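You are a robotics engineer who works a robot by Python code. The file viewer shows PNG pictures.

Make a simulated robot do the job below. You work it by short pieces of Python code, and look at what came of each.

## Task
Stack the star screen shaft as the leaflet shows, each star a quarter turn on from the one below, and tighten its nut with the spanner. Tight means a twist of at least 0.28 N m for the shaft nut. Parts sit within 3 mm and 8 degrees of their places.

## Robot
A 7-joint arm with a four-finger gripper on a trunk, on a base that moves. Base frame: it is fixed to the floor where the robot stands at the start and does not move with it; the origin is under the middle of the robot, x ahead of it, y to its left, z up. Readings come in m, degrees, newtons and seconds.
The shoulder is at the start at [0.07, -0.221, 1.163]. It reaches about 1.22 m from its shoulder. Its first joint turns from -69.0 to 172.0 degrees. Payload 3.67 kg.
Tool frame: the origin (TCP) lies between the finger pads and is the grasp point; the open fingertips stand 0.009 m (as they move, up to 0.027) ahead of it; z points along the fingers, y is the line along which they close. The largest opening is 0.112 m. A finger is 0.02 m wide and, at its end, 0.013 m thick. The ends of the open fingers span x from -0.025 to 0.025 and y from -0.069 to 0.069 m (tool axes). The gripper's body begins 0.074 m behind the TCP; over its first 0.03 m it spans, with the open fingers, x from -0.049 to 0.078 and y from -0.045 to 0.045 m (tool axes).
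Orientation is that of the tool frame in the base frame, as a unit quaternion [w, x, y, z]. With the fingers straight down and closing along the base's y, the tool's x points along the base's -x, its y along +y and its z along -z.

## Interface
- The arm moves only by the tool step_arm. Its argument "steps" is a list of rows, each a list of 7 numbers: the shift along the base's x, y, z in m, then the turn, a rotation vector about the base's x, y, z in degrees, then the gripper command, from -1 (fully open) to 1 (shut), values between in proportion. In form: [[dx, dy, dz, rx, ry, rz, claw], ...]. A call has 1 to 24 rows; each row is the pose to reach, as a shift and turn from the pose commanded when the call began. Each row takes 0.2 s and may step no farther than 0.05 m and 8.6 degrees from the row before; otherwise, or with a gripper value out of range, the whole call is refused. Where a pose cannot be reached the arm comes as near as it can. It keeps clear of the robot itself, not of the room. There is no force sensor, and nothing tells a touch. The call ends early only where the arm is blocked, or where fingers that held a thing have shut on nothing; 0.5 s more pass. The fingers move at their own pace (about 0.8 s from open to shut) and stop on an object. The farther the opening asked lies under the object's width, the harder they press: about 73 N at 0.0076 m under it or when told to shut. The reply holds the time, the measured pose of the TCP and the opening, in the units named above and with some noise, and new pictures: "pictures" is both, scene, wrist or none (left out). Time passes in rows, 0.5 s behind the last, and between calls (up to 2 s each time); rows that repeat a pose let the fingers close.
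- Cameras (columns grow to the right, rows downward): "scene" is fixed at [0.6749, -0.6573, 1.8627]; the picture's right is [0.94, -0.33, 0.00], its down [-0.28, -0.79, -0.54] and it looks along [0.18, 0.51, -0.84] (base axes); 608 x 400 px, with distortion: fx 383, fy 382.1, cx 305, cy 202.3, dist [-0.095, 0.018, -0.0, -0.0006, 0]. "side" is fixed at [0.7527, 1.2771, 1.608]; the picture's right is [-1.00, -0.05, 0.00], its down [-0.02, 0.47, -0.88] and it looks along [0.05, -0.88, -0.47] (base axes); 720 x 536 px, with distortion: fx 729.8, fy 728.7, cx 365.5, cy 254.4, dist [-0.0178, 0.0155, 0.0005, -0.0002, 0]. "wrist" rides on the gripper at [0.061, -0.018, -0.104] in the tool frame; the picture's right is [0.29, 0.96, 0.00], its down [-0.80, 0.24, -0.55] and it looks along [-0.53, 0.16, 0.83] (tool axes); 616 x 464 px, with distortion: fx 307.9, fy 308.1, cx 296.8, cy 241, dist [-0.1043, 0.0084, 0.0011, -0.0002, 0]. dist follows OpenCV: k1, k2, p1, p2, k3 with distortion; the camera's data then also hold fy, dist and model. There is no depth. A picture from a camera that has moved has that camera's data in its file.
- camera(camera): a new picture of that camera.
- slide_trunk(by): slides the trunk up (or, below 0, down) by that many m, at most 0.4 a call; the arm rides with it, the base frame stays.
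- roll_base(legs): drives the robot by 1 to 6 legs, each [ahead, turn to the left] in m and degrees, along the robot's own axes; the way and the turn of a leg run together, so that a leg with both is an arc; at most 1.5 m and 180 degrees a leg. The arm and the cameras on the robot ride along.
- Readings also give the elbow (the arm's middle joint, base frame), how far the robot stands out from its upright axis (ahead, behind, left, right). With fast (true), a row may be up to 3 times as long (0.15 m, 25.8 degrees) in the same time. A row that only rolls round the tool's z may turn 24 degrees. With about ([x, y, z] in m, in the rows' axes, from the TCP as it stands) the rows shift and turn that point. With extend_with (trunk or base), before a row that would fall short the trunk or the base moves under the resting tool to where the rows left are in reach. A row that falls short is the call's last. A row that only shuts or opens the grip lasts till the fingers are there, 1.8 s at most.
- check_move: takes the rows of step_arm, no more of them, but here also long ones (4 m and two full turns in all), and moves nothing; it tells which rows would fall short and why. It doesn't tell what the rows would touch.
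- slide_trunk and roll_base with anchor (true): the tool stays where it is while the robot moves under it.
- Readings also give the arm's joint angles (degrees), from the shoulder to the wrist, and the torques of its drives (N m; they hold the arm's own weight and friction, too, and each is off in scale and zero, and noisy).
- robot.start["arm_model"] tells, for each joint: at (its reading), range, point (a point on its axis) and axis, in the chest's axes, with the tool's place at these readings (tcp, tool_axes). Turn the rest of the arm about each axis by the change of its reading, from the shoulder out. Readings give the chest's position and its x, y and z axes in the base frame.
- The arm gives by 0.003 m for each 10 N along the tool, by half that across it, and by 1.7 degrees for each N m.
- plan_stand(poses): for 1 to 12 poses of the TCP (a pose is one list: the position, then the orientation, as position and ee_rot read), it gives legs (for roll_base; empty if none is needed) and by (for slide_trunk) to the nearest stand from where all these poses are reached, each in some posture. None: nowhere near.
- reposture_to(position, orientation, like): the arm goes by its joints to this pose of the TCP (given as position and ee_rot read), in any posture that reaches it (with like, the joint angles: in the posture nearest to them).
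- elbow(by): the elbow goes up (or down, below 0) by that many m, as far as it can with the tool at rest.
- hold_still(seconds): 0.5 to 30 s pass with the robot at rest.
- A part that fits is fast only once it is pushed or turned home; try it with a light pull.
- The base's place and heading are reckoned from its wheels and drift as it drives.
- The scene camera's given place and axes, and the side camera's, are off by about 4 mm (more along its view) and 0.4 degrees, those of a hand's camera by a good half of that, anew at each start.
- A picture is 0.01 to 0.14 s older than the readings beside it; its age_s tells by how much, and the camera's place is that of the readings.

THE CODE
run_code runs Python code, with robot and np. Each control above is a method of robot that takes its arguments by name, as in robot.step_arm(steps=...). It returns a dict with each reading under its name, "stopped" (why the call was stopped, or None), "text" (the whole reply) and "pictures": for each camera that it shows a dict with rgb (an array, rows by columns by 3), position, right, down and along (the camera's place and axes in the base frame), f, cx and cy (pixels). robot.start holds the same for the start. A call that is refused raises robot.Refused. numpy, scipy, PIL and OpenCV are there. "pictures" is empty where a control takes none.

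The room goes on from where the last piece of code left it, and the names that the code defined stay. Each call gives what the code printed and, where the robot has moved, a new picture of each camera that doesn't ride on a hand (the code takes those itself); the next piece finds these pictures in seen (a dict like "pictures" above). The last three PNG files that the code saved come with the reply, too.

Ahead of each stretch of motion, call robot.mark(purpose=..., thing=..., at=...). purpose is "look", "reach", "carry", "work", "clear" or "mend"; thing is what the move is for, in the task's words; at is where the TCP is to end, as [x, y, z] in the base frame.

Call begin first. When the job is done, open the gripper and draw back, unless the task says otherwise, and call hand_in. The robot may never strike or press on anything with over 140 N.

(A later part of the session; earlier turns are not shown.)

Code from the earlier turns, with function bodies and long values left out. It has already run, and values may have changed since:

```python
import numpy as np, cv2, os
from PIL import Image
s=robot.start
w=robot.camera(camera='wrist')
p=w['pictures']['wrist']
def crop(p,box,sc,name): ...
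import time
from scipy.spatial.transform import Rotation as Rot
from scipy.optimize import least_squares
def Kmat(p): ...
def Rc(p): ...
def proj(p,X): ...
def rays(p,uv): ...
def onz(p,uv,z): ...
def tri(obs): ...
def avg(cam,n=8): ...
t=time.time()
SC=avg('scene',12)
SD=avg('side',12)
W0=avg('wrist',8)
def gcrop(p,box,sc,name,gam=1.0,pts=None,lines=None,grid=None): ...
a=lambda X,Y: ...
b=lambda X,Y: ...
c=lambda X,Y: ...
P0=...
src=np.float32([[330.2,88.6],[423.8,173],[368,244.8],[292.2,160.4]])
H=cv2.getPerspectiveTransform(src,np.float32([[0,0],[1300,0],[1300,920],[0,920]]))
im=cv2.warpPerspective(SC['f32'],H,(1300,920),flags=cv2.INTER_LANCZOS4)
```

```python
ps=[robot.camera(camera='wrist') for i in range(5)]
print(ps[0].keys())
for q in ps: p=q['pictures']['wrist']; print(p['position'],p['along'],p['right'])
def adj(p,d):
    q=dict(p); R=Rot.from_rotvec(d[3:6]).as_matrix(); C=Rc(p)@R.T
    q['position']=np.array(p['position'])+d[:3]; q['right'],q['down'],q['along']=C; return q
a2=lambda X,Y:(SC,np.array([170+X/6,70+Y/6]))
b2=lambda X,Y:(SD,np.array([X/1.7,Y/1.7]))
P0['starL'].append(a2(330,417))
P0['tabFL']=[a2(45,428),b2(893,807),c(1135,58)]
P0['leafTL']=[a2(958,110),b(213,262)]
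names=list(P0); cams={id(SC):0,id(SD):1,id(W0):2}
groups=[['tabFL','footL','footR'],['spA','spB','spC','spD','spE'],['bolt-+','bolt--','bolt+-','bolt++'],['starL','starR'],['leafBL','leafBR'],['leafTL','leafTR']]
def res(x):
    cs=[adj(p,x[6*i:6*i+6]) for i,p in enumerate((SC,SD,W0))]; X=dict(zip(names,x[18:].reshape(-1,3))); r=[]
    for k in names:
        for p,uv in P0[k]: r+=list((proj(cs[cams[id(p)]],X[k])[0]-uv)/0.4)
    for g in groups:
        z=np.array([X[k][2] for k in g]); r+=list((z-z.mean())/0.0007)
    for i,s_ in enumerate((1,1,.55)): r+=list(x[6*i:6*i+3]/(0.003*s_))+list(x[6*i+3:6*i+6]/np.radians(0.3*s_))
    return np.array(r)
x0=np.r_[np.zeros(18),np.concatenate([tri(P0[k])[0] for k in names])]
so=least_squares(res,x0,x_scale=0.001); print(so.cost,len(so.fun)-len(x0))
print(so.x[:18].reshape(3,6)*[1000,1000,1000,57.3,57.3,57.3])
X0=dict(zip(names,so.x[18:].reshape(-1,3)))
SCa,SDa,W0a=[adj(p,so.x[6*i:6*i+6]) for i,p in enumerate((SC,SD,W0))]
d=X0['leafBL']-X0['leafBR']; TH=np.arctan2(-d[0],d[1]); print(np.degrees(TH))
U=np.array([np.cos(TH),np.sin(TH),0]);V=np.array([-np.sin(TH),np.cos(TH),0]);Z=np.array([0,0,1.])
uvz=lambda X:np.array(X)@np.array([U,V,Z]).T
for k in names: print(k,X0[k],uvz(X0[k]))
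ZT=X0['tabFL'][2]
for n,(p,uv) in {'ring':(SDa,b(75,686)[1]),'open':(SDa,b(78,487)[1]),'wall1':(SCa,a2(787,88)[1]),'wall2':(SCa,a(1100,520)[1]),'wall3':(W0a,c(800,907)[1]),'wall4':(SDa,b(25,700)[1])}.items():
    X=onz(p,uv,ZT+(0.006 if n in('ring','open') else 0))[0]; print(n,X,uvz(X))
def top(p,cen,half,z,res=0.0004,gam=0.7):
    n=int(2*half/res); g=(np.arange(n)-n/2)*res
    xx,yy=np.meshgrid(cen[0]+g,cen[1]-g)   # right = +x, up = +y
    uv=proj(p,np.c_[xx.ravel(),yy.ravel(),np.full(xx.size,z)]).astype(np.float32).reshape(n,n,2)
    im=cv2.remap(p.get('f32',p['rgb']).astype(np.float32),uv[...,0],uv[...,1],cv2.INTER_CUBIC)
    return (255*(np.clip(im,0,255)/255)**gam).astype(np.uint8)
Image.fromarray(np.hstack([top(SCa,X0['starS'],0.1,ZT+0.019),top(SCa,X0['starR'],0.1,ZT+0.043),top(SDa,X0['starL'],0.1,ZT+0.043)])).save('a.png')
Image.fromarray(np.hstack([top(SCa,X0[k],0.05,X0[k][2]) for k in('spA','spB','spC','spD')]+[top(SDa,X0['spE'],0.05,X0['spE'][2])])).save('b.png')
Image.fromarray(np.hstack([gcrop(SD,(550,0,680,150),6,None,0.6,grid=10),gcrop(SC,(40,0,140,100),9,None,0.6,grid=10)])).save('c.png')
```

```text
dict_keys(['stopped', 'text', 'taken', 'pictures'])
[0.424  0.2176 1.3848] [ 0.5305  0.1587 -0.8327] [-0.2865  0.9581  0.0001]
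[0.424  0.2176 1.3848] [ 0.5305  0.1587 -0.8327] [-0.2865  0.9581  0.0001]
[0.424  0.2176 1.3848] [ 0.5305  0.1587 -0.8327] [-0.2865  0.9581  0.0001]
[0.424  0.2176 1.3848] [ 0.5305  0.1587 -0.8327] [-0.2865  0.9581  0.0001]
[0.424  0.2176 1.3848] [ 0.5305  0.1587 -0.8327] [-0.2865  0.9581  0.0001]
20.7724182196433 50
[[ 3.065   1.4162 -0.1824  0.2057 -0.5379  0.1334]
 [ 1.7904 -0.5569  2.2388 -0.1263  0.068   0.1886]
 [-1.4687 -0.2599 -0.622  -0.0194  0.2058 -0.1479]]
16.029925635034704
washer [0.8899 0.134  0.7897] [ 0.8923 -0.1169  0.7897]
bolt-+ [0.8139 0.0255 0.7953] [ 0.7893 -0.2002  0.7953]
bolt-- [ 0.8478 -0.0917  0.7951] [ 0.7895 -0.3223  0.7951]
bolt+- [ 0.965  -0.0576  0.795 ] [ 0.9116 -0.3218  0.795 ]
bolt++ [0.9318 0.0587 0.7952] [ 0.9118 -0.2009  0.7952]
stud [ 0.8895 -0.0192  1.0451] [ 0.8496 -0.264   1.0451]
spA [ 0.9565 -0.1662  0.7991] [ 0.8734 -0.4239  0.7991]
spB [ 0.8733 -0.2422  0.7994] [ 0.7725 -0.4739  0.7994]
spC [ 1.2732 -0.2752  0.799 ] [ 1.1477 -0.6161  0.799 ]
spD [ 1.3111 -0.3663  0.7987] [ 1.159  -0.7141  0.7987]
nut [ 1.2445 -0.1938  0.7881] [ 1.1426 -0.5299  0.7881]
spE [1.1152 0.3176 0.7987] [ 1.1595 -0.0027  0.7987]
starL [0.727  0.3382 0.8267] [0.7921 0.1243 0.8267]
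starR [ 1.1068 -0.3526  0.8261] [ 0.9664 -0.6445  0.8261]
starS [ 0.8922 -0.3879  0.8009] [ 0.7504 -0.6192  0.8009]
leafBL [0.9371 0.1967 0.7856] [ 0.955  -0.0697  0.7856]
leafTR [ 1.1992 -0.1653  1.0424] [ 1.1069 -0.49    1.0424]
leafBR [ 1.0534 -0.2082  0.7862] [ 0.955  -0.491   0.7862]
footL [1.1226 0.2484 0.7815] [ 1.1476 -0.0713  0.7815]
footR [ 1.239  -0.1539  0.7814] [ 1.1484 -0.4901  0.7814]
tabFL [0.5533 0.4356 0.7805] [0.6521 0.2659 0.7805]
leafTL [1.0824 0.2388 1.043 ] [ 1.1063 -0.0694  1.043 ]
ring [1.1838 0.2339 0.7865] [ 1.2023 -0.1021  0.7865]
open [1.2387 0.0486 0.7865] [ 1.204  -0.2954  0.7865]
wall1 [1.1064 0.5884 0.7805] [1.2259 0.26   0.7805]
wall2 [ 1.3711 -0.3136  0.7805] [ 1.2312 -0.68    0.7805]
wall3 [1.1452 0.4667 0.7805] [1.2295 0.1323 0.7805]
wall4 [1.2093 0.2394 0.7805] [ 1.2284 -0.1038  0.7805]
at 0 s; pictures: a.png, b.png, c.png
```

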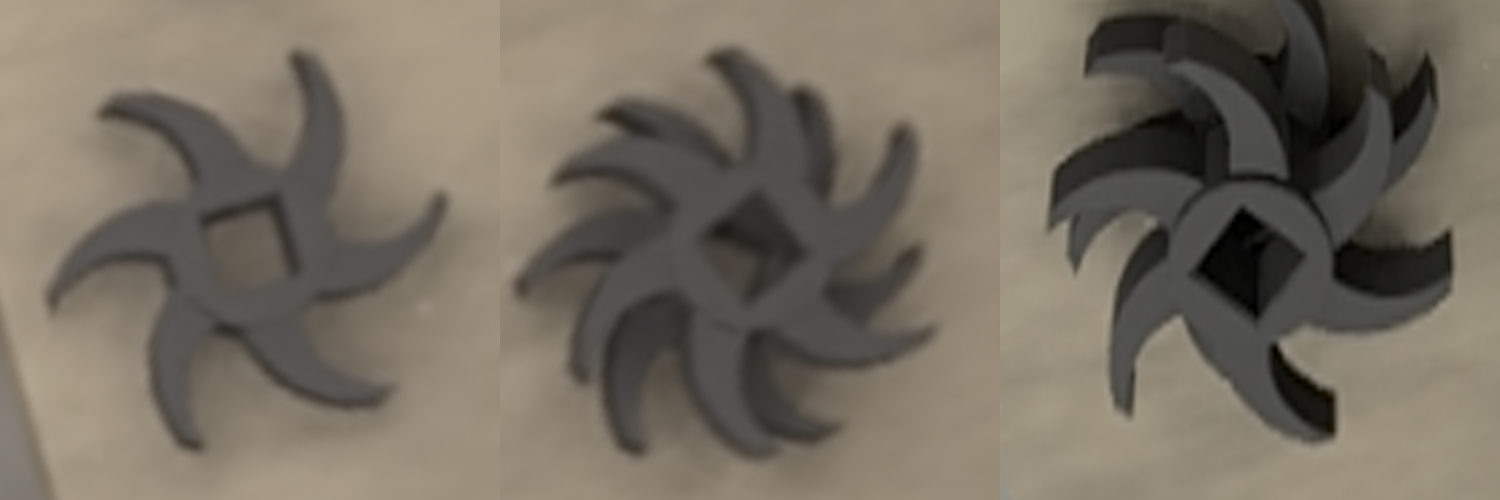

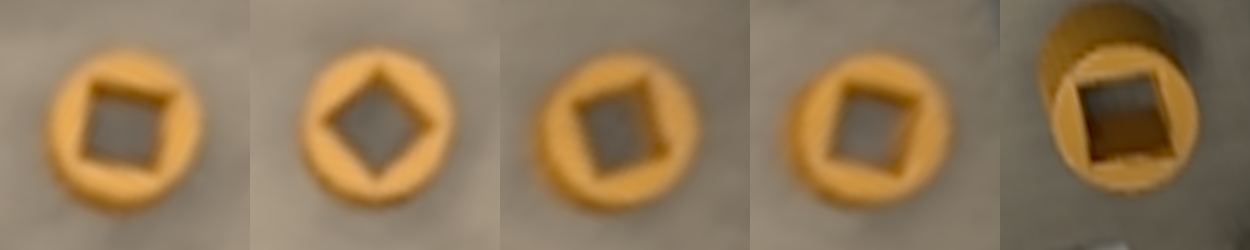

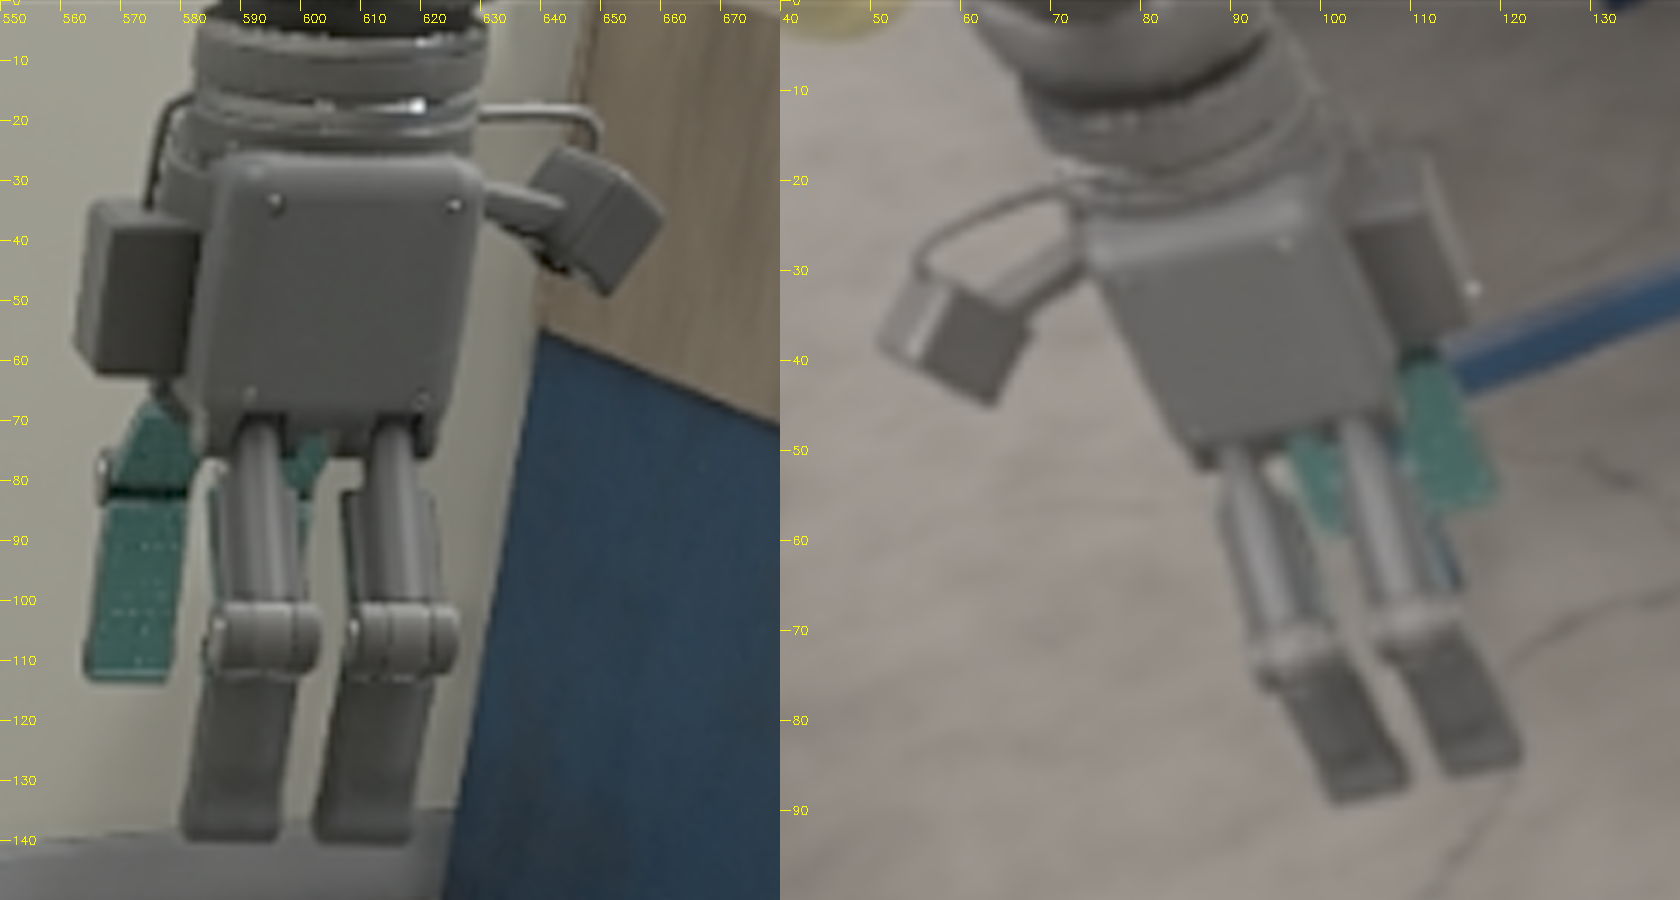

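```python
AM=robot.start['arm_model']; AP=np.array(AM['point']);AA=np.array(AM['axis']);AA/=np.linalg.norm(AA,axis=1,keepdims=True);AQ=np.array(AM['at']);RNG=np.array(AM['range'])
def rv(a,ang):
    K=np.array([[0,-a[2],a[1]],[a[2],0,-a[0]],[-a[1],a[0],0]]); return np.eye(3)+np.sin(ang)*K+(1-np.cos(ang))*K@K
Rz=lambda d:rv([0,0,1],np.radians(d))
def fk(q,ch):
    R=ch[1].copy(); t=ch[0].copy(); pts=[];ax=[]
    for i in range(7):
        pts.append(R@AP[i]+t); ax.append(R@AA[i])
        Ri=rv(AA[i],np.radians(q[i]-AQ[i])); t=t+R@(AP[i]-Ri@AP[i]); R=R@Ri
    return R@np.array(AM['tcp'])+t, R@np.diag([-1.,1,-1]), np.array(pts), np.array(ax)
def ik(q,p,R,ch,it=30,kn=0.0):
    q=np.array(q,float)
    for i in range(it):
        P,Q,pts,ax=fk(q,ch); e=np.r_[p-P,0.3*Rot.from_matrix(R@Q.T).as_rotvec()]
        if np.linalg.norm(e)<1e-4 and i>0: break
        J=np.vstack([np.cross(ax,P-pts).T,0.3*ax.T])
        m=np.minimum(q-RNG[:,0],RNG[:,1]-q); w=np.ones(7)
        for _ in range(2):
            Ji=(w[:,None]*J.T)@np.linalg.inv((J*w)@J.T+1e-4*np.eye(6)); dq=Ji@e
            out=np.sign(q-RNG.mean(1))*dq>0; w=np.where(out,np.clip(m/15,1e-3,1),1)
        if kn and i==0: dq+=(np.eye(7)-Ji@J)@(-kn*((q-RNG.mean(1))/(RNG[:,1]-RNG[:,0])*2)**5)
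        dq=np.degrees(dq); dq*=min(1,10/np.abs(dq).max()); q=np.clip(q+dq,RNG[:,0],RNG[:,1])
    return q,np.linalg.norm(e)
def ori(phi,th=0):
    f,t=np.radians([phi,th]); z=np.array([np.sin(t)*np.cos(f),np.sin(t)*np.sin(f),-np.cos(t)]); x=np.array([np.cos(t)*np.cos(f),np.cos(t)*np.sin(f),np.sin(t)])
    return np.array([x,np.cross(z,x),z]).T
def quat(R): q=Rot.from_matrix(R).as_quat(); return [q[3],q[0],q[1],q[2]]
def unq(q): return Rot.from_quat([q[1],q[2],q[3],q[0]]).as_matrix()
def stand(ahead,turn,dz):
    t=np.radians(turn); xy=np.array([ahead,0]) if abs(t)<1e-6 else ahead/t*np.array([np.sin(t),1-np.cos(t)])
    return (np.array([xy[0],xy[1]-0.002,1.1631+dz]),Rz(turn))
SH=np.array([0.8895,-0.0175,0])
GS=np.array([-0.02,0,0.017])
def sp_pose(c,z,phi,th=55): R=ori(phi,th); return np.array([c[0],c[1],z])-R@GS,phi,th
def st_pose(c,z,phi): R=ori(phi,0); return np.array([c[0],c[1],z])-R@np.array([0.055,0.04,0.02]),phi,0
def sim(ch,seq,kn=0.02,q=None,verbose=True):
    q=AQ.copy() if q is None else q; P,Q,_,_=fk(q,ch); cur=(P,180+np.degrees(np.arctan2(ch[1][1,0],ch[1][0,0])),0)
    for name,w in seq:
        n=int(max(np.linalg.norm(w[0]-cur[0])/0.04,abs(w[1]-cur[1])/8,abs(w[2]-cur[2])/8))+1; em=0;mm=999;dm=0
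        for s_ in np.arange(1,n+1)/n:
            q2,e=ik(q,cur[0]+(w[0]-cur[0])*s_,ori(cur[1]+(w[1]-cur[1])*s_,cur[2]+(w[2]-cur[2])*s_),ch,kn=kn); dm=max(dm,np.abs(q2-q).max()); q=q2; em=max(em,e); mm=min(mm,np.minimum(q-RNG[:,0],RNG[:,1]-q).min())
        cur=w; pts=fk(q,ch)[2]
        if verbose: print('%-8s'%name,q.round(0),'err %.3f margin %.0f step %.0f'%(em,mm,dm),'elb',uvz(pts[3]).round(2),'wr',uvz(pts[5]).round(2))
def seqs():
    S=[]
    def sp(k,f1,f2,th=55): S.extend([(k+'h',sp_pose(X0[k],0.9,f1,th)),(k,sp_pose(X0[k],0.79,f1,th)),('up',sp_pose(X0[k],0.95,f1,th)),('top',sp_pose(SH,1.07,f2,th)),('down',sp_pose(SH,0.82,f2,th)),('top',sp_pose(SH,1.07,f2,th))])
    def st(k,f1,f2): S.extend([(k,st_pose(X0[k],0.80,f1)),('top',st_pose(SH,1.07,f2)),('down',st_pose(SH,0.84,f2)),('top',st_pose(SH,1.0,f2))])
    sp('spA',60,84);st('starR',100,100);sp('spB',100,72);st('starS',100,100);sp('spC',50,50);st('starR',100,100);sp('spD',35,61);st('starL',140,120)
    return S
for st_ in [(0.2,0,0.1),(0.38,16,0.2)]:
    print(st_); sim(stand(*st_),seqs())
r=robot.check_move(steps=[[0.2,-0.4,-0.2,0,0,-100,-1]]); print(r)
for n,uv,z in [('nbBL',(453,314),0.786),('nbTL',(528,244),1.043)]: print(n,uvz(onz(SCa,uv,z)[0]))
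d=rays(SDa,(112/1.7,372/1.7))[0]; t=(0.263-SDa['position']@V)/(d@V); print(uvz(SDa['position']+t*d))
```

```text
.  18. -11. 104.  -2. -16.  61.] err 0.000 margin 25 step 7 elb [ 0.57 -0.57  1.49] wr [ 0.7  -0.67  1.04]
top      [150. -13.   8. 114.  12. -35.  84.] err 0.000 margin 10 step 3 elb [ 0.5  -0.25  1.68] wr [ 0.8  -0.31  1.31]
down     [127. -14.   6. 110.  11. -16.  84.] err 0.000 margin 9 step 4 elb [ 0.64 -0.28  1.53] wr [ 0.8  -0.31  1.08]
top      [143. -13.   8. 114.  11. -28.  84.] err 0.000 margin 9 step 3 elb [ 0.55 -0.27  1.65] wr [ 0.8  -0.31  1.24]
spCh     [ 99.  26.  29.  52.  35. -36.  77.] err 0.000 margin 15 step 7 elb [ 0.6  -0.62  1.31] wr [ 1.   -0.72  1.05]
spC      [ 87.  23.  33.  42.  37. -38.  73.] err 0.000 margin 40 step 4 elb [ 0.61 -0.6   1.21] wr [ 1.   -0.72  0.94]
up       [104.  26.  27.  55.  34. -36.  80.] err 0.000 margin 44 step 5 elb [ 0.59 -0.62  1.34] wr [ 1.   -0.72  1.1 ]
top      [119.  44.  51. 128.  35.  23.  74.] err 0.000 margin 16 step 10 elb [ 0.44 -0.72  1.43] wr [ 0.7  -0.37  1.22]
down     [ 83.  45.  62. 117.   5.  26.  79.] err 0.000 margin 17 step 6 elb [ 0.47 -0.73  1.2 ] wr [ 0.7  -0.37  0.97]
top      [118.  45.  51. 128.  35.  23.  74.] err 0.000 margin 16 step 6 elb [ 0.44 -0.72  1.43] wr [ 0.7  -0.37  1.22]
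starR    [108.   6. -14.  71.  18. -39.  56.] err 0.000 margin 20 step 12 elb [ 0.66 -0.49  1.39] wr [ 0.92 -0.69  1.04]
top      [151. -18.   4. 114.  24. -37.  73.] err 0.000 margin 5 step 6 elb [ 0.51 -0.2   1.67] wr [ 0.8  -0.31  1.31]
down     [127. -17.   4. 110.  25. -17.  72.] err 0.000 margin 5 step 4 elb [ 0.64 -0.26  1.53] wr [ 0.8  -0.31  1.08]
top      [144. -17.   5. 114.  22. -30.  74.] err 0.000 margin 6 step 4 elb [ 0.55 -0.23  1.64] wr [ 0.8  -0.31  1.24]
spDh     [ 99.  23.  18.  46.  52. -32.  78.] err 0.000 margin 10 step 7 elb [ 0.61 -0.61  1.3 ] wr [ 0.99 -0.77  1.05]
spD      [ 86.  21.  21.  34.  54. -35.  77.] err 0.000 margin 32 step 5 elb [ 0.62 -0.59  1.19] wr [ 0.99 -0.77  0.94]
up       [104.  24.  16.  50.  51. -33.  81.] err 0.000 margin 37 step 6 elb [ 0.6  -0.61  1.34] wr [ 0.99 -0.77  1.1 ]
top      [122.  43.  46. 124.  50.   9.  53.] err 0.000 margin 20 step 9 elb [ 0.44 -0.71  1.45] wr [ 0.72 -0.39  1.22]
down     [ 82.  46.  64. 114.  24.  14.  53.] err 0.000 margin 20 step 7 elb [ 0.46 -0.73  1.19] wr [ 0.72 -0.39  0.97]
top      [122.  43.  46. 124.  51.   9.  53.] err 0.000 margin 20 step 7 elb [ 0.44 -0.71  1.45] wr [ 0.72 -0.39  1.22]
starL    [115. -23.  39.  97. -56. -32. 129.] err 0.000 margin 0 step 30 elb [ 0.68 -0.19  1.44] wr [0.79 0.06 1.04]
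top      [137.  19.  33. 111. -49. -49. 113.] err 0.000 margin 3 step 4 elb [ 0.51 -0.53  1.61] wr [ 0.82 -0.33  1.31]
down     [120.   9.  24. 107. -60. -30. 122.] err 0.000 margin 32 step 4 elb [ 0.62 -0.48  1.49] wr [ 0.82 -0.33  1.08]
top      [132.  16.  31. 111. -53. -43. 115.] err 0.000 margin 33 step 3 elb [ 0.54 -0.52  1.58] wr [ 0.82 -0.33  1.24]
(0.38, 16, 0.2)
spAh     [170.  86. -38. 127. -84.   5. 146.] err 0.000 margin 0 step 88 elb [ 0.47 -0.8   1.37] wr [ 0.74 -0.55  1.05]
spA      [ 170.  100.  -41.  118. -121.    2.  172.] err 0.003 margin 0 step 17 elb [ 0.45 -0.79  1.25] wr [ 0.74 -0.55  0.94]
up       [118. 105.  29. 131. -94. -17. 152.] err 0.000 margin 2 step 31 elb [ 0.36 -0.78  1.28] wr [ 0.74 -0.55  1.1 ]
top      [123.  88.  33. 142. -82. -23. 149.] err 0.000 margin 2 step 4 elb [ 0.5  -0.8   1.36] wr [ 0.78 -0.43  1.22]
down     [ 57.  74.  72. 124. -65.  -4. 112.] err 0.000 margin 4 step 15 elb [ 0.58 -0.77  1.26] wr [ 0.78 -0.43  0.97]
top      [108.  88.  49. 142. -82. -23. 149.] err 0.000 margin 2 step 13 elb [ 0.49 -0.8   1.35] wr [ 0.78 -0.43  1.22]
starR    [ 98.  80.  42.  98. -95. -50. 116.] err 0.000 margin 5 step 7 elb [ 0.56 -0.78  1.35] wr [ 0.92 -0.69  1.04]
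top      [114.  69.  55. 144. -95. -76. 170.] err 0.015 margin 0 step 5 elb [ 0.65 -0.75  1.43] wr [ 0.82 -0.32  1.31]
down     [  66.   66.   74.  134. -125.  -71.  171.] err 0.007 margin 0 step 13 elb [ 0.66 -0.74  1.26] wr [ 0.8  -0.31  1.08]
top      [  79.   71.   82.  144. -107.  -82.  170.] err 0.000 margin 0 step 4 elb [ 0.64 -0.76  1.32] wr [ 0.8  -0.31  1.24]
spBh     [ 71.  97.  66. 118. -35. -45.  69.] err 0.000 margin 1 step 19 elb [ 0.41 -0.8   1.36] wr [ 0.75 -0.66  1.05]
spB      [ 67.  87.  58. 108. -22. -39.  51.] err 0.000 margin 29 step 6 elb [ 0.49 -0.79  1.32] wr [ 0.75 -0.66  0.94]
up       [ 75. 101.  69. 121. -39. -49.  76.] err 0.000 margin 23 step 7 elb [ 0.38 -0.79  1.37] wr [ 0.75 -0.66  1.1 ]
top      [ 161.  107.    2.  144. -107.  -38.  172.] err 0.022 margin 0 step 92 elb [ 0.43 -0.77  1.21] wr [ 0.76 -0.43  1.22]
down     [ 160.  123.  -19.  127. -115.  -29.  149.] err 0.004 margin 0 step 4 elb [ 0.38 -0.71  1.08] wr [ 0.75 -0.41  0.97]
top      [ 162.  114.    4.  144. -106.  -46.  169.] err 0.021 margin 0 step 4 elb [ 0.41 -0.75  1.15] wr [ 0.76 -0.43  1.22]
starS    [ 116.  114.   32.  119. -118.  -66.  112.] err 0.006 margin 0 step 9 elb [ 0.28 -0.76  1.25] wr [ 0.7  -0.67  1.04]
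top      [126.  64.  41. 144. -94. -69. 171.] err 0.015 margin 0 step 7 elb [ 0.66 -0.74  1.49] wr [ 0.82 -0.32  1.31]
down     [  66.   66.   74.  134. -125.  -71.  171.] err 0.008 margin 0 step 16 elb [ 0.66 -0.74  1.26] wr [ 0.8  -0.31  1.08]
top      [  79.   71.   82.  144. -107.  -82.  170.] err 0.000 margin 0 step 4 elb [ 0.64 -0.76  1.32] wr [ 0.8  -0.31  1.24]
spCh     [ 57.  77.  94.  88. -33. -20. 105.] err 0.000 margin 4 step 13 elb [ 0.58 -0.77  1.28] wr [ 1.   -0.72  1.05]
spC      [ 44.  70. 103.  78. -21. -20.  87.] err 0.000 margin 44 step 7 elb [ 0.6  -0.75  1.21] wr [ 1.   -0.72  0.94]
up       [ 66.  79.  89.  91. -39. -21. 113.] err 0.000 margin 48 step 7 elb [ 0.56 -0.78  1.31] wr [ 1.   -0.72  1.1 ]
top      [ 164.  147.   10.  144. -128.  -72.  172.] err 0.083 margin 0 step 134 elb [ 0.36 -0.56  0.94] wr [ 0.75 -0.41  1.18]
down     [ 150.  145.   -7.  132. -145.  -39.  170.] err 0.066 margin 0 step 5 elb [ 0.26 -0.57  0.97] wr [ 0.7  -0.37  0.97]
top      [ 164.  147.   10.  144. -128.  -72.  172.] err 0.083 margin 0 step 5 elb [ 0.36 -0.56  0.94] wr [ 0.75 -0.41  1.18]
starR    [ 170.  126.    7.   99. -126.  -91.  100.] err 0.048 margin 0 step 11 elb [ 0.43 -0.7   1.06] wr [ 0.91 -0.7   1.04]
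top      [ 170.  109.    3.  144. -100.  -98.  159.] err 0.129 margin 0 step 7 elb [ 0.45 -0.77  1.19] wr [ 0.78 -0.43  1.27]
down     [ 170.  147.  -12.  135. -148. -112.  130.] err 0.119 margin 0 step 24 elb [ 0.4  -0.55  0.92] wr [ 0.79 -0.32  1.07]
top      [ 170.  136.   -5.  144. -126. -115.  143.] err 0.096 margin 0 step 6 elb [ 0.42 -0.64  0.99] wr [ 0.76 -0.36  1.17]
spDh     [170. 108.  -7.  87. -87. -24. 153.] err 0.122 margin 0 step 25 elb [ 0.45 -0.77  1.19] wr [ 0.9  -0.81  1.03]
spD      [170. 119.  -7.  79. -88. -25. 143.] err 0.163 margin 0 step 4 elb [ 0.44 -0.73  1.1 ] wr [ 0.87 -0.81  0.91]
up       [170. 102.  -7.  89. -85. -22. 157.] err 0.147 margin 0 step 5 elb [ 0.46 -0.78  1.24] wr [ 0.92 -0.81  1.09]
top      [ 165.  138.    9.  144. -118.  -67.  171.] err 0.073 margin 0 step 6 elb [ 0.38 -0.63  0.98] wr [ 0.76 -0.42  1.2 ]
down     [ 152.  142.   -5.  130. -127.  -41.  152.] err 0.037 margin 0 step 4 elb [ 0.28 -0.59  0.98] wr [ 0.72 -0.39  0.97]
top      [ 165.  139.    9.  144. -118.  -68.  170.] err 0.055 margin 0 step 5 elb [ 0.38 -0.62  0.98] wr [ 0.76 -0.42  1.2 ]
starL    [ 170.  147.  -49.  133. -164. -107.  113.] err 0.278 margin 0 step 13 elb [ 0.39 -0.54  0.91] wr [ 0.65 -0.13  0.97]
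top      [ 170.  119.    5.  144. -105. -106.  131.] err 0.253 margin 0 step 14 elb [ 0.44 -0.73  1.11] wr [ 0.78 -0.42  1.25]
down     [ 170.  147.  -11.  133. -147. -112.  107.] err 0.130 margin 0 step 21 elb [ 0.4  -0.55  0.92] wr [ 0.81 -0.33  1.07]
top      [ 170.  135.   -3.  144. -126. -115.  121.] err 0.098 margin 0 step 6 elb [ 0.42 -0.64  0.99] wr [ 0.77 -0.37  1.18]
{'stopped': None, 'text': 'every row is in reach', 'every row is in reach': '', 'pictures': {}}
nbBL [ 1.0126 -0.8062  0.786 ]
nbTL [ 1.1684 -0.8013  1.043 ]
[1.2327 0.263  1.2761]
at 0 s; pictures: scene, side
```

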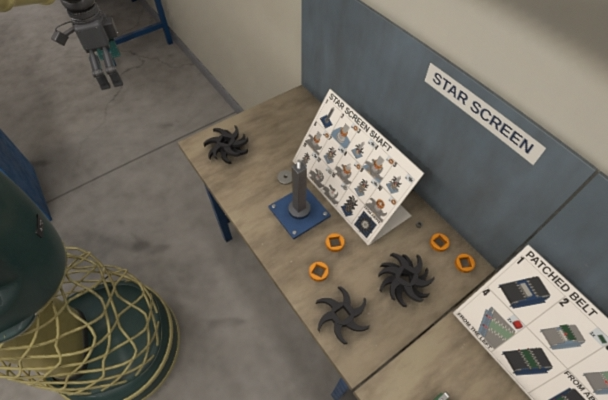

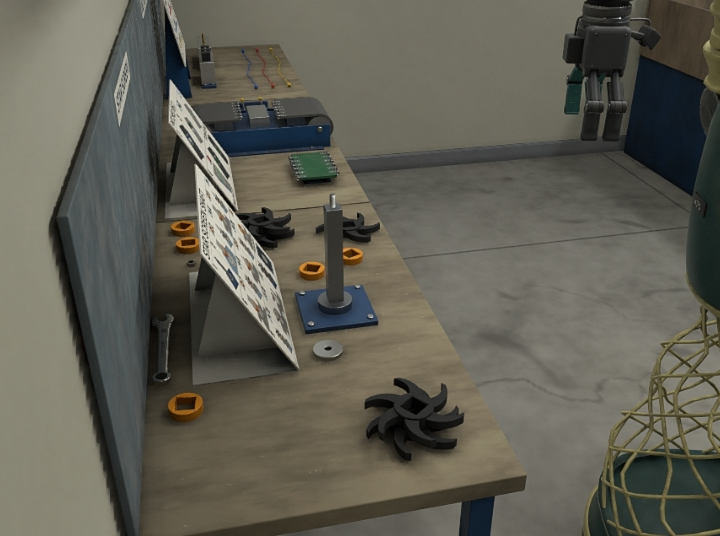

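```python
def seqs():
    S=[]
    def sp(k,f1,f2,th=55): S.extend([('',sp_pose(X0[k],0.9,f1,th)),(k,sp_pose(X0[k],0.79,f1,th)),('',sp_pose(X0[k],0.95,f1,th)),('top',sp_pose(SH,1.07,f2,th)),('down',sp_pose(SH,0.82,f2,th))])
    def st(k,f1,f2): S.extend([(k,st_pose(X0[k],0.80,f1)),('top',st_pose(SH,1.07,f2)),('down',st_pose(SH,0.84,f2))])
    sp('spB',90,62);st('starS',100,100);sp('spA',60,84);st('starR',100,100);sp('spC',50,50);st('starR',100,100);sp('spD',25,51);st('starL',140,120)
    return S
def sim(ch,seq,kn=0.02,q=None,cur=None):
    q=AQ.copy() if q is None else q; P,Q,_,_=fk(q,ch); cur=cur or (P,180+np.degrees(np.arctan2(ch[1][1,0],ch[1][0,0])),0)
    for name,w in seq:
        n=int(max(np.linalg.norm(w[0]-cur[0])/0.04,abs(w[1]-cur[1])/8,abs(w[2]-cur[2])/8))+1; em=0;mm=999;dm=0
        for s_ in np.arange(1,n+1)/n:
            q2,e=ik(q,cur[0]+(w[0]-cur[0])*s_,ori(cur[1]+(w[1]-cur[1])*s_,cur[2]+(w[2]-cur[2])*s_),ch,kn=kn); dm=max(dm,np.abs(q2-q).max()); q=q2; em=max(em,e); mm=min(mm,np.minimum(q-RNG[:,0],RNG[:,1]-q).min())
        cur=w
        if name: print(name,q.round(0).astype(int).tolist(),'e%.3f m%.0f s%.0f'%(em,mm,dm))
for st_ in [(0.2,0,0.0),(0.2,0,0.12)]:
    print(st_); sim(stand(*st_),seqs())
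# shaft geometry
for n,o in {'t1':[a(237,166)],}.items(): pass
gcrop(SD,(310,185,355,230),16,'a.png',0.7,grid=5)
gcrop(SD,(290,270,385,340),10,'b.png',0.7,grid=5)
gcrop(SD,(355,370,470,465),9,'c.png',0.5,grid=5)
```

```text
(0.2, 0, 0.0)
spB [118, 47, 20, 104, 15, -40, 52] e0.000 m37 s5
top [142, 35, 33, 124, 37, -3, 79] e0.000 m20 s6
down [102, 44, 52, 120, 20, 12, 69] e0.000 m20 s6
starS [132, 15, -14, 108, 2, -22, 57] e0.000 m25 s12
top [158, -14, 6, 111, 15, -46, 81] e0.000 m9 s3
down [137, -14, 7, 113, 15, -23, 81] e0.000 m9 s4
spA [107, 51, 40, 109, 27, -6, 59] e0.000 m32 s6
top [141, 31, 29, 114, 28, -29, 75] e0.000 m29 s3
down [111, 35, 37, 111, 26, -17, 57] e0.000 m29 s4
starR [118, 11, -7, 75, 1, -42, 66] e0.000 m34 s7
top [158, -11, 8, 111, 10, -46, 85] e0.000 m12 s5
down [137, -13, 8, 113, 11, -23, 85] e0.000 m10 s4
spC [98, 26, 29, 52, 36, -36, 77] e0.000 m49 s4
top [139, 37, 39, 127, 40, 13, 83] e0.000 m17 s9
down [100, 44, 53, 123, 11, 26, 85] e0.000 m16 s6
starR [118, 12, -6, 75, 0, -42, 66] e0.000 m24 s11
top [158, -11, 9, 111, 10, -46, 85] e0.000 m12 s5
down [137, -13, 8, 113, 10, -23, 85] e0.000 m10 s4
spD [98, 29, 31, 53, 40, -16, 84] e0.000 m51 s4
top [140, 37, 38, 127, 37, 11, 86] e0.000 m17 s8
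down [101, 44, 52, 123, 10, 25, 85] e0.000 m16 s6
starL [128, -23, 41, 101, -39, -33, 117] e0.000 m0 s21
top [147, 16, 31, 108, -36, -54, 103] e0.000 m3 s4
down [131, 8, 23, 110, -46, -32, 110] e0.000 m26 s4
(0.2, 0, 0.12)
spB [102, 47, 27, 96, 16, -38, 45] e0.000 m43 s5
top [122, 42, 43, 124, 34, 7, 69] e0.000 m20 s8
down [83, 45, 61, 112, 13, 12, 64] e0.000 m21 s6
starS [120, 17, -11, 103, 4, -15, 55] e0.000 m32 s12
top [148, -15, 6, 114, 17, -34, 79] e0.000 m8 s3
down [124, -15, 5, 109, 17, -15, 79] e0.000 m8 s4
spA [87, 51, 53, 101, 20, -5, 55] e0.000 m38 s6
top [126, 35, 34, 114, 23, -21, 70] e0.000 m30 s3
down [96, 36, 44, 104, 19, -15, 54] e0.000 m30 s4
starR [107, 13, -4, 69, 0, -37, 67] e0.000 m36 s7
top [148, -11, 9, 114, 9, -33, 86] e0.000 m12 s6
down [124, -13, 6, 109, 8, -14, 87] e0.000 m10 s4
spC [84, 24, 38, 39, 31, -38, 75] e0.000 m37 s5
top [117, 44, 50, 127, 29, 23, 79] e0.000 m17 s10
down [82, 44, 60, 116, 0, 26, 83] e0.000 m17 s6
starR [107, 13, -3, 69, -2, -38, 68] e0.000 m31 s10
top [148, -11, 9, 114, 7, -33, 88] e0.000 m12 s6
down [124, -13, 7, 109, 7, -14, 88] e0.000 m10 s4
spD [83, 27, 42, 40, 34, -18, 83] e0.000 m38 s5
top [119, 43, 47, 127, 26, 21, 82] e0.000 m17 s9
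down [84, 43, 59, 116, -1, 25, 85] e0.000 m18 s6
starL [113, -23, 38, 96, -59, -32, 130] e0.000 m0 s32
top [135, 19, 34, 111, -51, -48, 114] e0.000 m3 s4
down [118, 9, 24, 106, -63, -29, 123] e0.000 m32 s3
at 0 s; pictures: a.png, b.png, c.png
```

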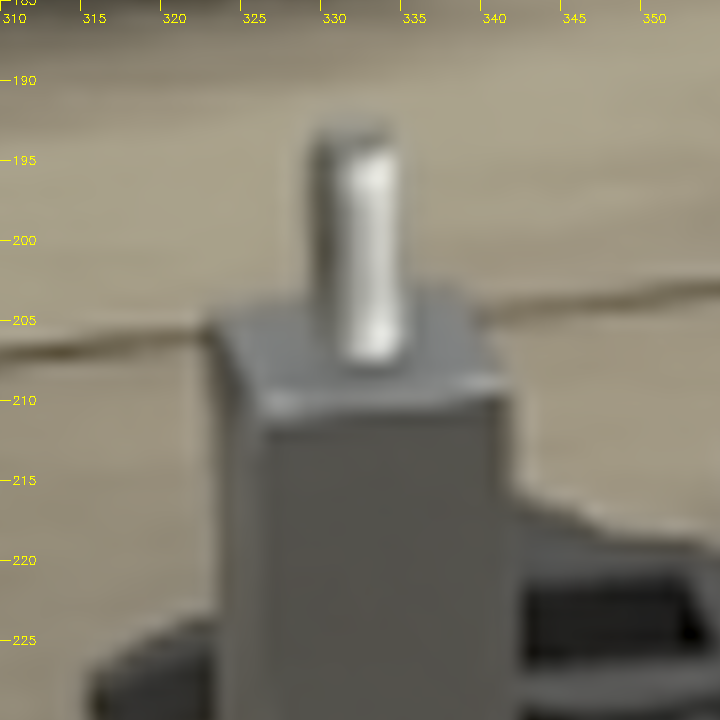

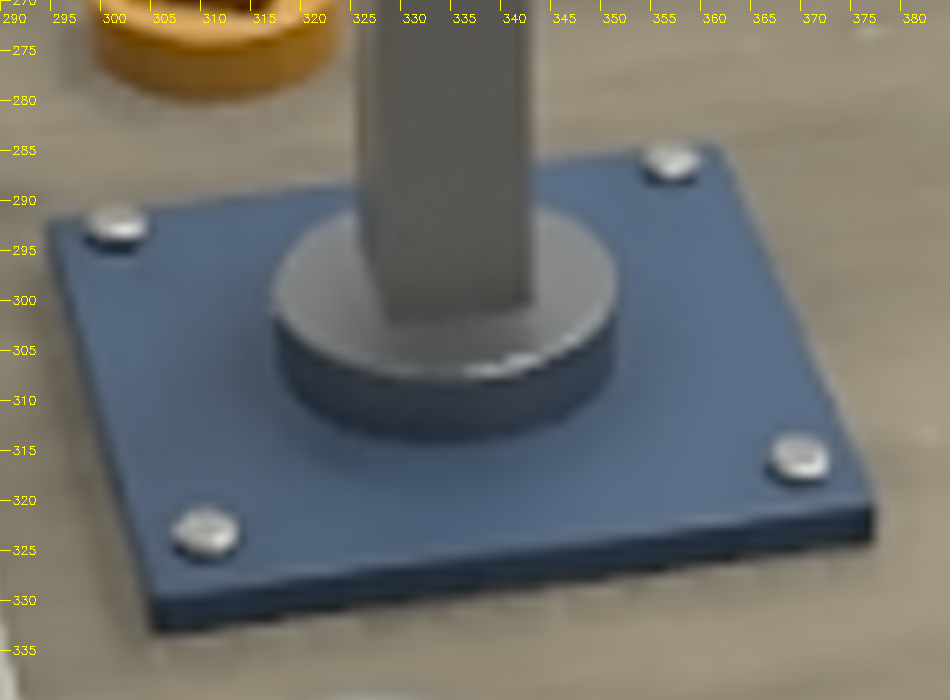

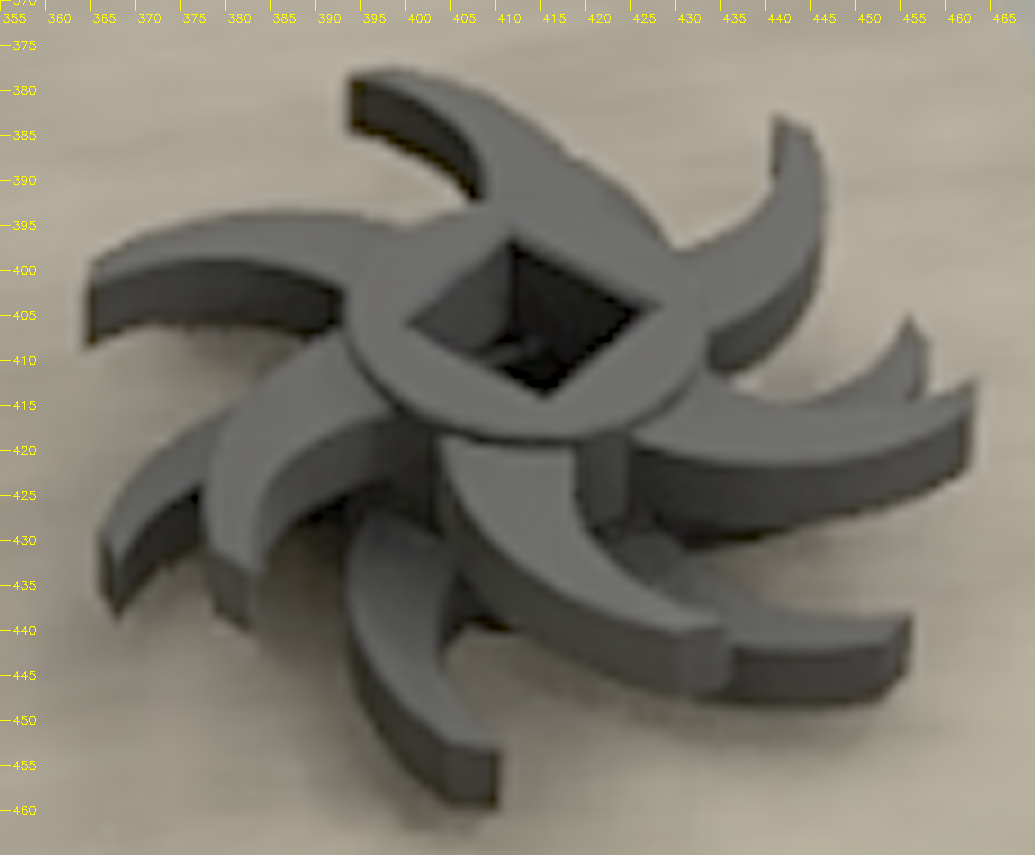

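```python
from scipy.spatial.transform import Slerp
from scipy.ndimage import map_coordinates, gaussian_filter, gaussian_filter1d
claw=lambda w:float(np.clip(1-2*w/0.112,-1,1))
ST={'p':np.array(robot.start['position']),'R':unq(robot.start['ee_rot']),'g':-1.0,'r':robot.start}
PICS={}; LOG=[]
def rep(r):
    ST['r']=r; LOG.append({k:v for k,v in r.items() if k!='pictures'})
    e=np.array(r['position'])-ST['p']; er=np.degrees(Rot.from_matrix(unq(r['ee_rot'])@ST['R'].T).as_rotvec())
    print('t',r['clock'],'stop',r['stopped'],'p',r['position'],'err mm',(e*1000).round(1),'deg',er.round(2),'w',r['gripper_width'],'\n  q',r['joint angles'],'tq',r['joint torques'],'chest',r['chest position'])
def snap(name,n=4):
    p=avg('wrist',n); r=ST['r']; p['P']=np.array(r['position']); p['R']=unq(r['ee_rot']); p['w']=r['gripper_width']; p['Pc']=ST['p'].copy(); p['Rcmd']=ST['R'].copy(); p['q']=r['joint angles']; PICS[name]=p; return p
def plan(wps,vl=0.04,va=7.5,blend=0.8,ease=True):
    """wps: list of (p,R,g[,speed]) ; returns list of absolute (p,R,g) rows on a rounded path"""
    P=[ST['p']]+[np.array(w[0],float) for w in wps]; Rs=[ST['R']]+[w[1] for w in wps]; G=[ST['g']]+[w[2] for w in wps]
    T=[0]
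    for i,w in enumerate(wps):
        v=w[3] if len(w)>3 else vl
        T.append(T[-1]+max(np.linalg.norm(P[i+1]-P[i])/v,np.degrees(Rot.from_matrix(Rs[i+1]@Rs[i].T).magnitude())/va,0.3))
    T=np.array(T); sl=Slerp(T,Rot.from_matrix(np.array(Rs))); P=np.array(P)
    n=max(1,int(np.ceil(T[-1]+2*blend))); out=[]
    for t in -blend+(T[-1]+2*blend)*np.arange(1,n+1)/n:
        ts=np.clip(t+np.linspace(-blend,blend,15),0,T[-1])
        out.append((np.array([np.interp(ts,T,P[:,k]).mean() for k in range(3)]),sl(ts).mean().as_matrix(),float(np.interp(ts,T,G).mean())))
    return out
def torows(path): return [[*map(float,p-ST['p']),*map(float,np.degrees(Rot.from_matrix(R@ST['R'].T).as_rotvec())),float(np.clip(g,-1,1))] for p,R,g in path]
def chk(path): 
    k=int(np.ceil(len(path)/24)); pp=path[::-1][::k][::-1]
    return robot.check_move(steps=torows(pp))['text']
def run(path,check=True,**kw):
    if check:
        t=chk(path)
        if 'every row is in reach' not in t: print('NOT RUN:',t); raise RuntimeError('check')
    while path:
        seg,path=path[:24],path[24:]
        r=robot.step_arm(steps=torows(seg),**kw); ST['p'],ST['R'],ST['g']=seg[-1]; rep(r)
        if r['stopped']: print(r['text']); raise RuntimeError('stopped')
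    return r
def mark(pu,th,at): robot.mark(purpose=pu,thing=th,at=[float(x) for x in at])
W0.update(P=ST['p'].copy(),R=ST['R'].copy(),w=0.1119); PICS['w0']=W0
pB=sp_pose(X0['spB'],0.79,88.5)[0]
mark('reach','first spacer',pB)
r=robot.roll_base(legs=[[0.2,0]]); print(r['text'])
ST['p']=np.array(r['position']);ST['R']=unq(r['ee_rot']); rep(r)
p=snap('w1'); gcrop(p,(0,0,616,464),2,'a.png',0.8)
print(ST['R'].T@(p['position']-ST['p']), Rc(p)@ST['R'])
```

```text
clock: 1.9
position: [0.6804, 0.2354, 1.279]
ee_rot: [-0.001, 0.001, 1.0, 0.0]
gripper_width: 0.1119
joint angles: [166.1, -6.6, 51.6, 99.4, -7.4, -67.0, 54.5]
joint torques: [25.18, 15.5, 2.15, -16.89, 0.26, -0.06, 0.08]
elbow: [0.4095, -0.1321, 1.6546]
trunk travel left (down, up): [-0.611, 0.229]
robot x, y, heading: [0.1938, -0.0, -0.2]
stands out: [0.549, 0.28, 0.313, 0.3]
chest position: [0.1949, -0.0016, 1.1629]
chest axes: [[1.0, -0.0011, -0.0009], [0.0011, 1.0, 0.0001], [0.0009, -0.0001, 1.0]]
t 1.9 stop None p [0.6804, 0.2354, 1.279] err mm [0. 0. 0.] deg [0. 0. 0.] w 0.1119 
  q [166.1, -6.6, 51.6, 99.4, -7.4, -67.0, 54.5] tq [25.18, 15.5, 2.15, -16.89, 0.26, -0.06, 0.08] chest [0.1949, -0.0016, 1.1629]
[ 0.0592 -0.0165 -0.1051] [[ 0.2885  0.9575 -0.0011]
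 [-0.7963  0.2393 -0.5556]
 [-0.5317  0.1612  0.8314]]
at 2 s; pictures: scene, side, a.png
```

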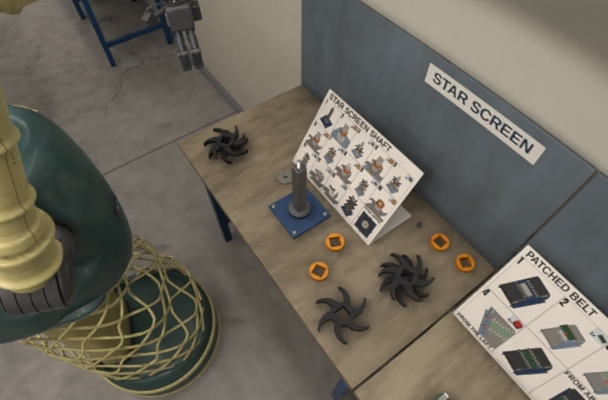

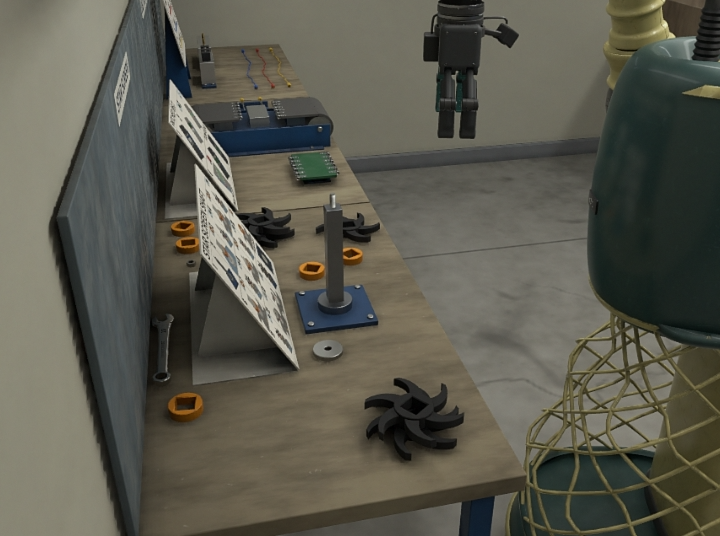

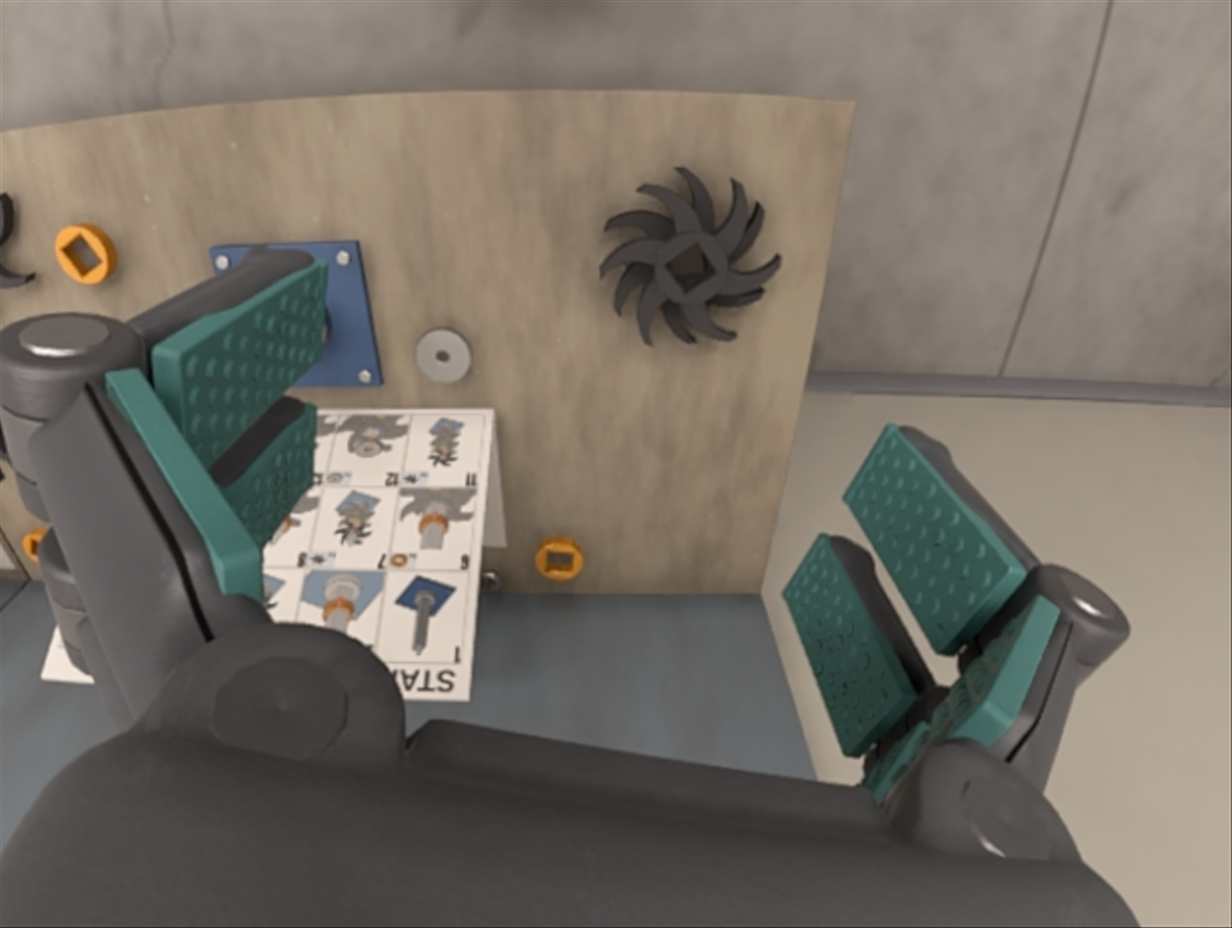

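```python
for i in range(4):
    p=robot.camera(camera='wrist')['pictures']['wrist']; print(p['position'].tolist(),p['along'].tolist(),p['right'].tolist())
print(PICS['w1']['position'],PICS['w1']['along'])
CT=np.array([0.061,-0.018,-0.104]); CR=Rc(W0)@np.diag([-1.,1,-1]); print(CR)
def toolcam(p,d=None):
    q=dict(p); q['position']=CT.copy(); q['right'],q['down'],q['along']=CR
    return q if d is None else adj(q,d)
tc=toolcam(PICS['w1'])
for uv,y in [((327,264),-0.056),((322,358),-0.056),((316,405),-0.056),((313,481),-0.056),((891,425),0.056),((843,497),0.056),((821,535),0.056),((782,595),0.056),((1010,572),0.056),((940,652),0.056)]:
    d=rays(tc,np.array(uv)/2)[0]; print(uv,tc['position']+d*(y-tc['position'][1])/d[1])
gcrop(PICS['w1'],(60,110,200,290),6,'a.png',0.7,grid=10);gcrop(PICS['w1'],(380,200,540,390),6,'b.png',0.7,grid=10)
sd=avg('side',4); sd=adj(sd,so.x[6:12])
def box(x0,x1,y0,y1,z0,z1):
    c=lambda z:[[x0,y0,z],[x1,y0,z],[x1,y1,z],[x0,y1,z],[x0,y0,z]]
    return [np.array(c(z0)),np.array(c(z1))]+[np.array([a_,b_]) for a_,b_ in zip(c(z0)[:4],c(z1)[:4])]
L=box(-.025,.025,.056,.069,-.03,.009)+box(-.03,.03,-.045,.045,-.135,-.074)+box(-.049,-.03,-.015,.015,-.115,-.08)
gcrop(sd,(410,0,530,150),7,'c.png',0.6,grid=10,lines=[proj(sd,l@ST['R'].T+ST['p']) for l in L],pts=proj(sd,PICS['w1']['position']))
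```

```text
[0.6214, 0.219, 1.3842] [0.5304, 0.1601, -0.8325] [-0.2866, 0.9581, 0.0017]
[0.6214, 0.219, 1.3842] [0.5304, 0.1601, -0.8325] [-0.2866, 0.9581, 0.0017]
[0.6214, 0.219, 1.3842] [0.5304, 0.1601, -0.8325] [-0.2866, 0.9581, 0.0017]
[0.6214, 0.219, 1.3842] [0.5304, 0.1601, -0.8325] [-0.2866, 0.9581, 0.0017]
[0.6214 0.219  1.3842] [ 0.5304  0.1601 -0.8325]
[[ 0.2865  0.9581 -0.0001]
 [-0.7978  0.2385 -0.5537]
 [-0.5305  0.1587  0.8327]]
(327, 264) [ 0.0222 -0.056   0.0058]
(322, 358) [ 0.003 -0.056  0.007]
(316, 405) [-0.0068 -0.056   0.0053]
(313, 481) [-0.0264 -0.056   0.006 ]
(891, 425) [0.0232 0.056  0.0032]
(843, 497) [0.0039 0.056  0.0043]
(821, 535) [-0.0067  0.056   0.0037]
(782, 595) [-0.0263  0.056   0.004 ]
(1010, 572) [ 0.0233  0.056  -0.0411]
(940, 652) [ 0.0056  0.056  -0.041 ]
at 2 s; pictures: a.png, b.png, c.png
```

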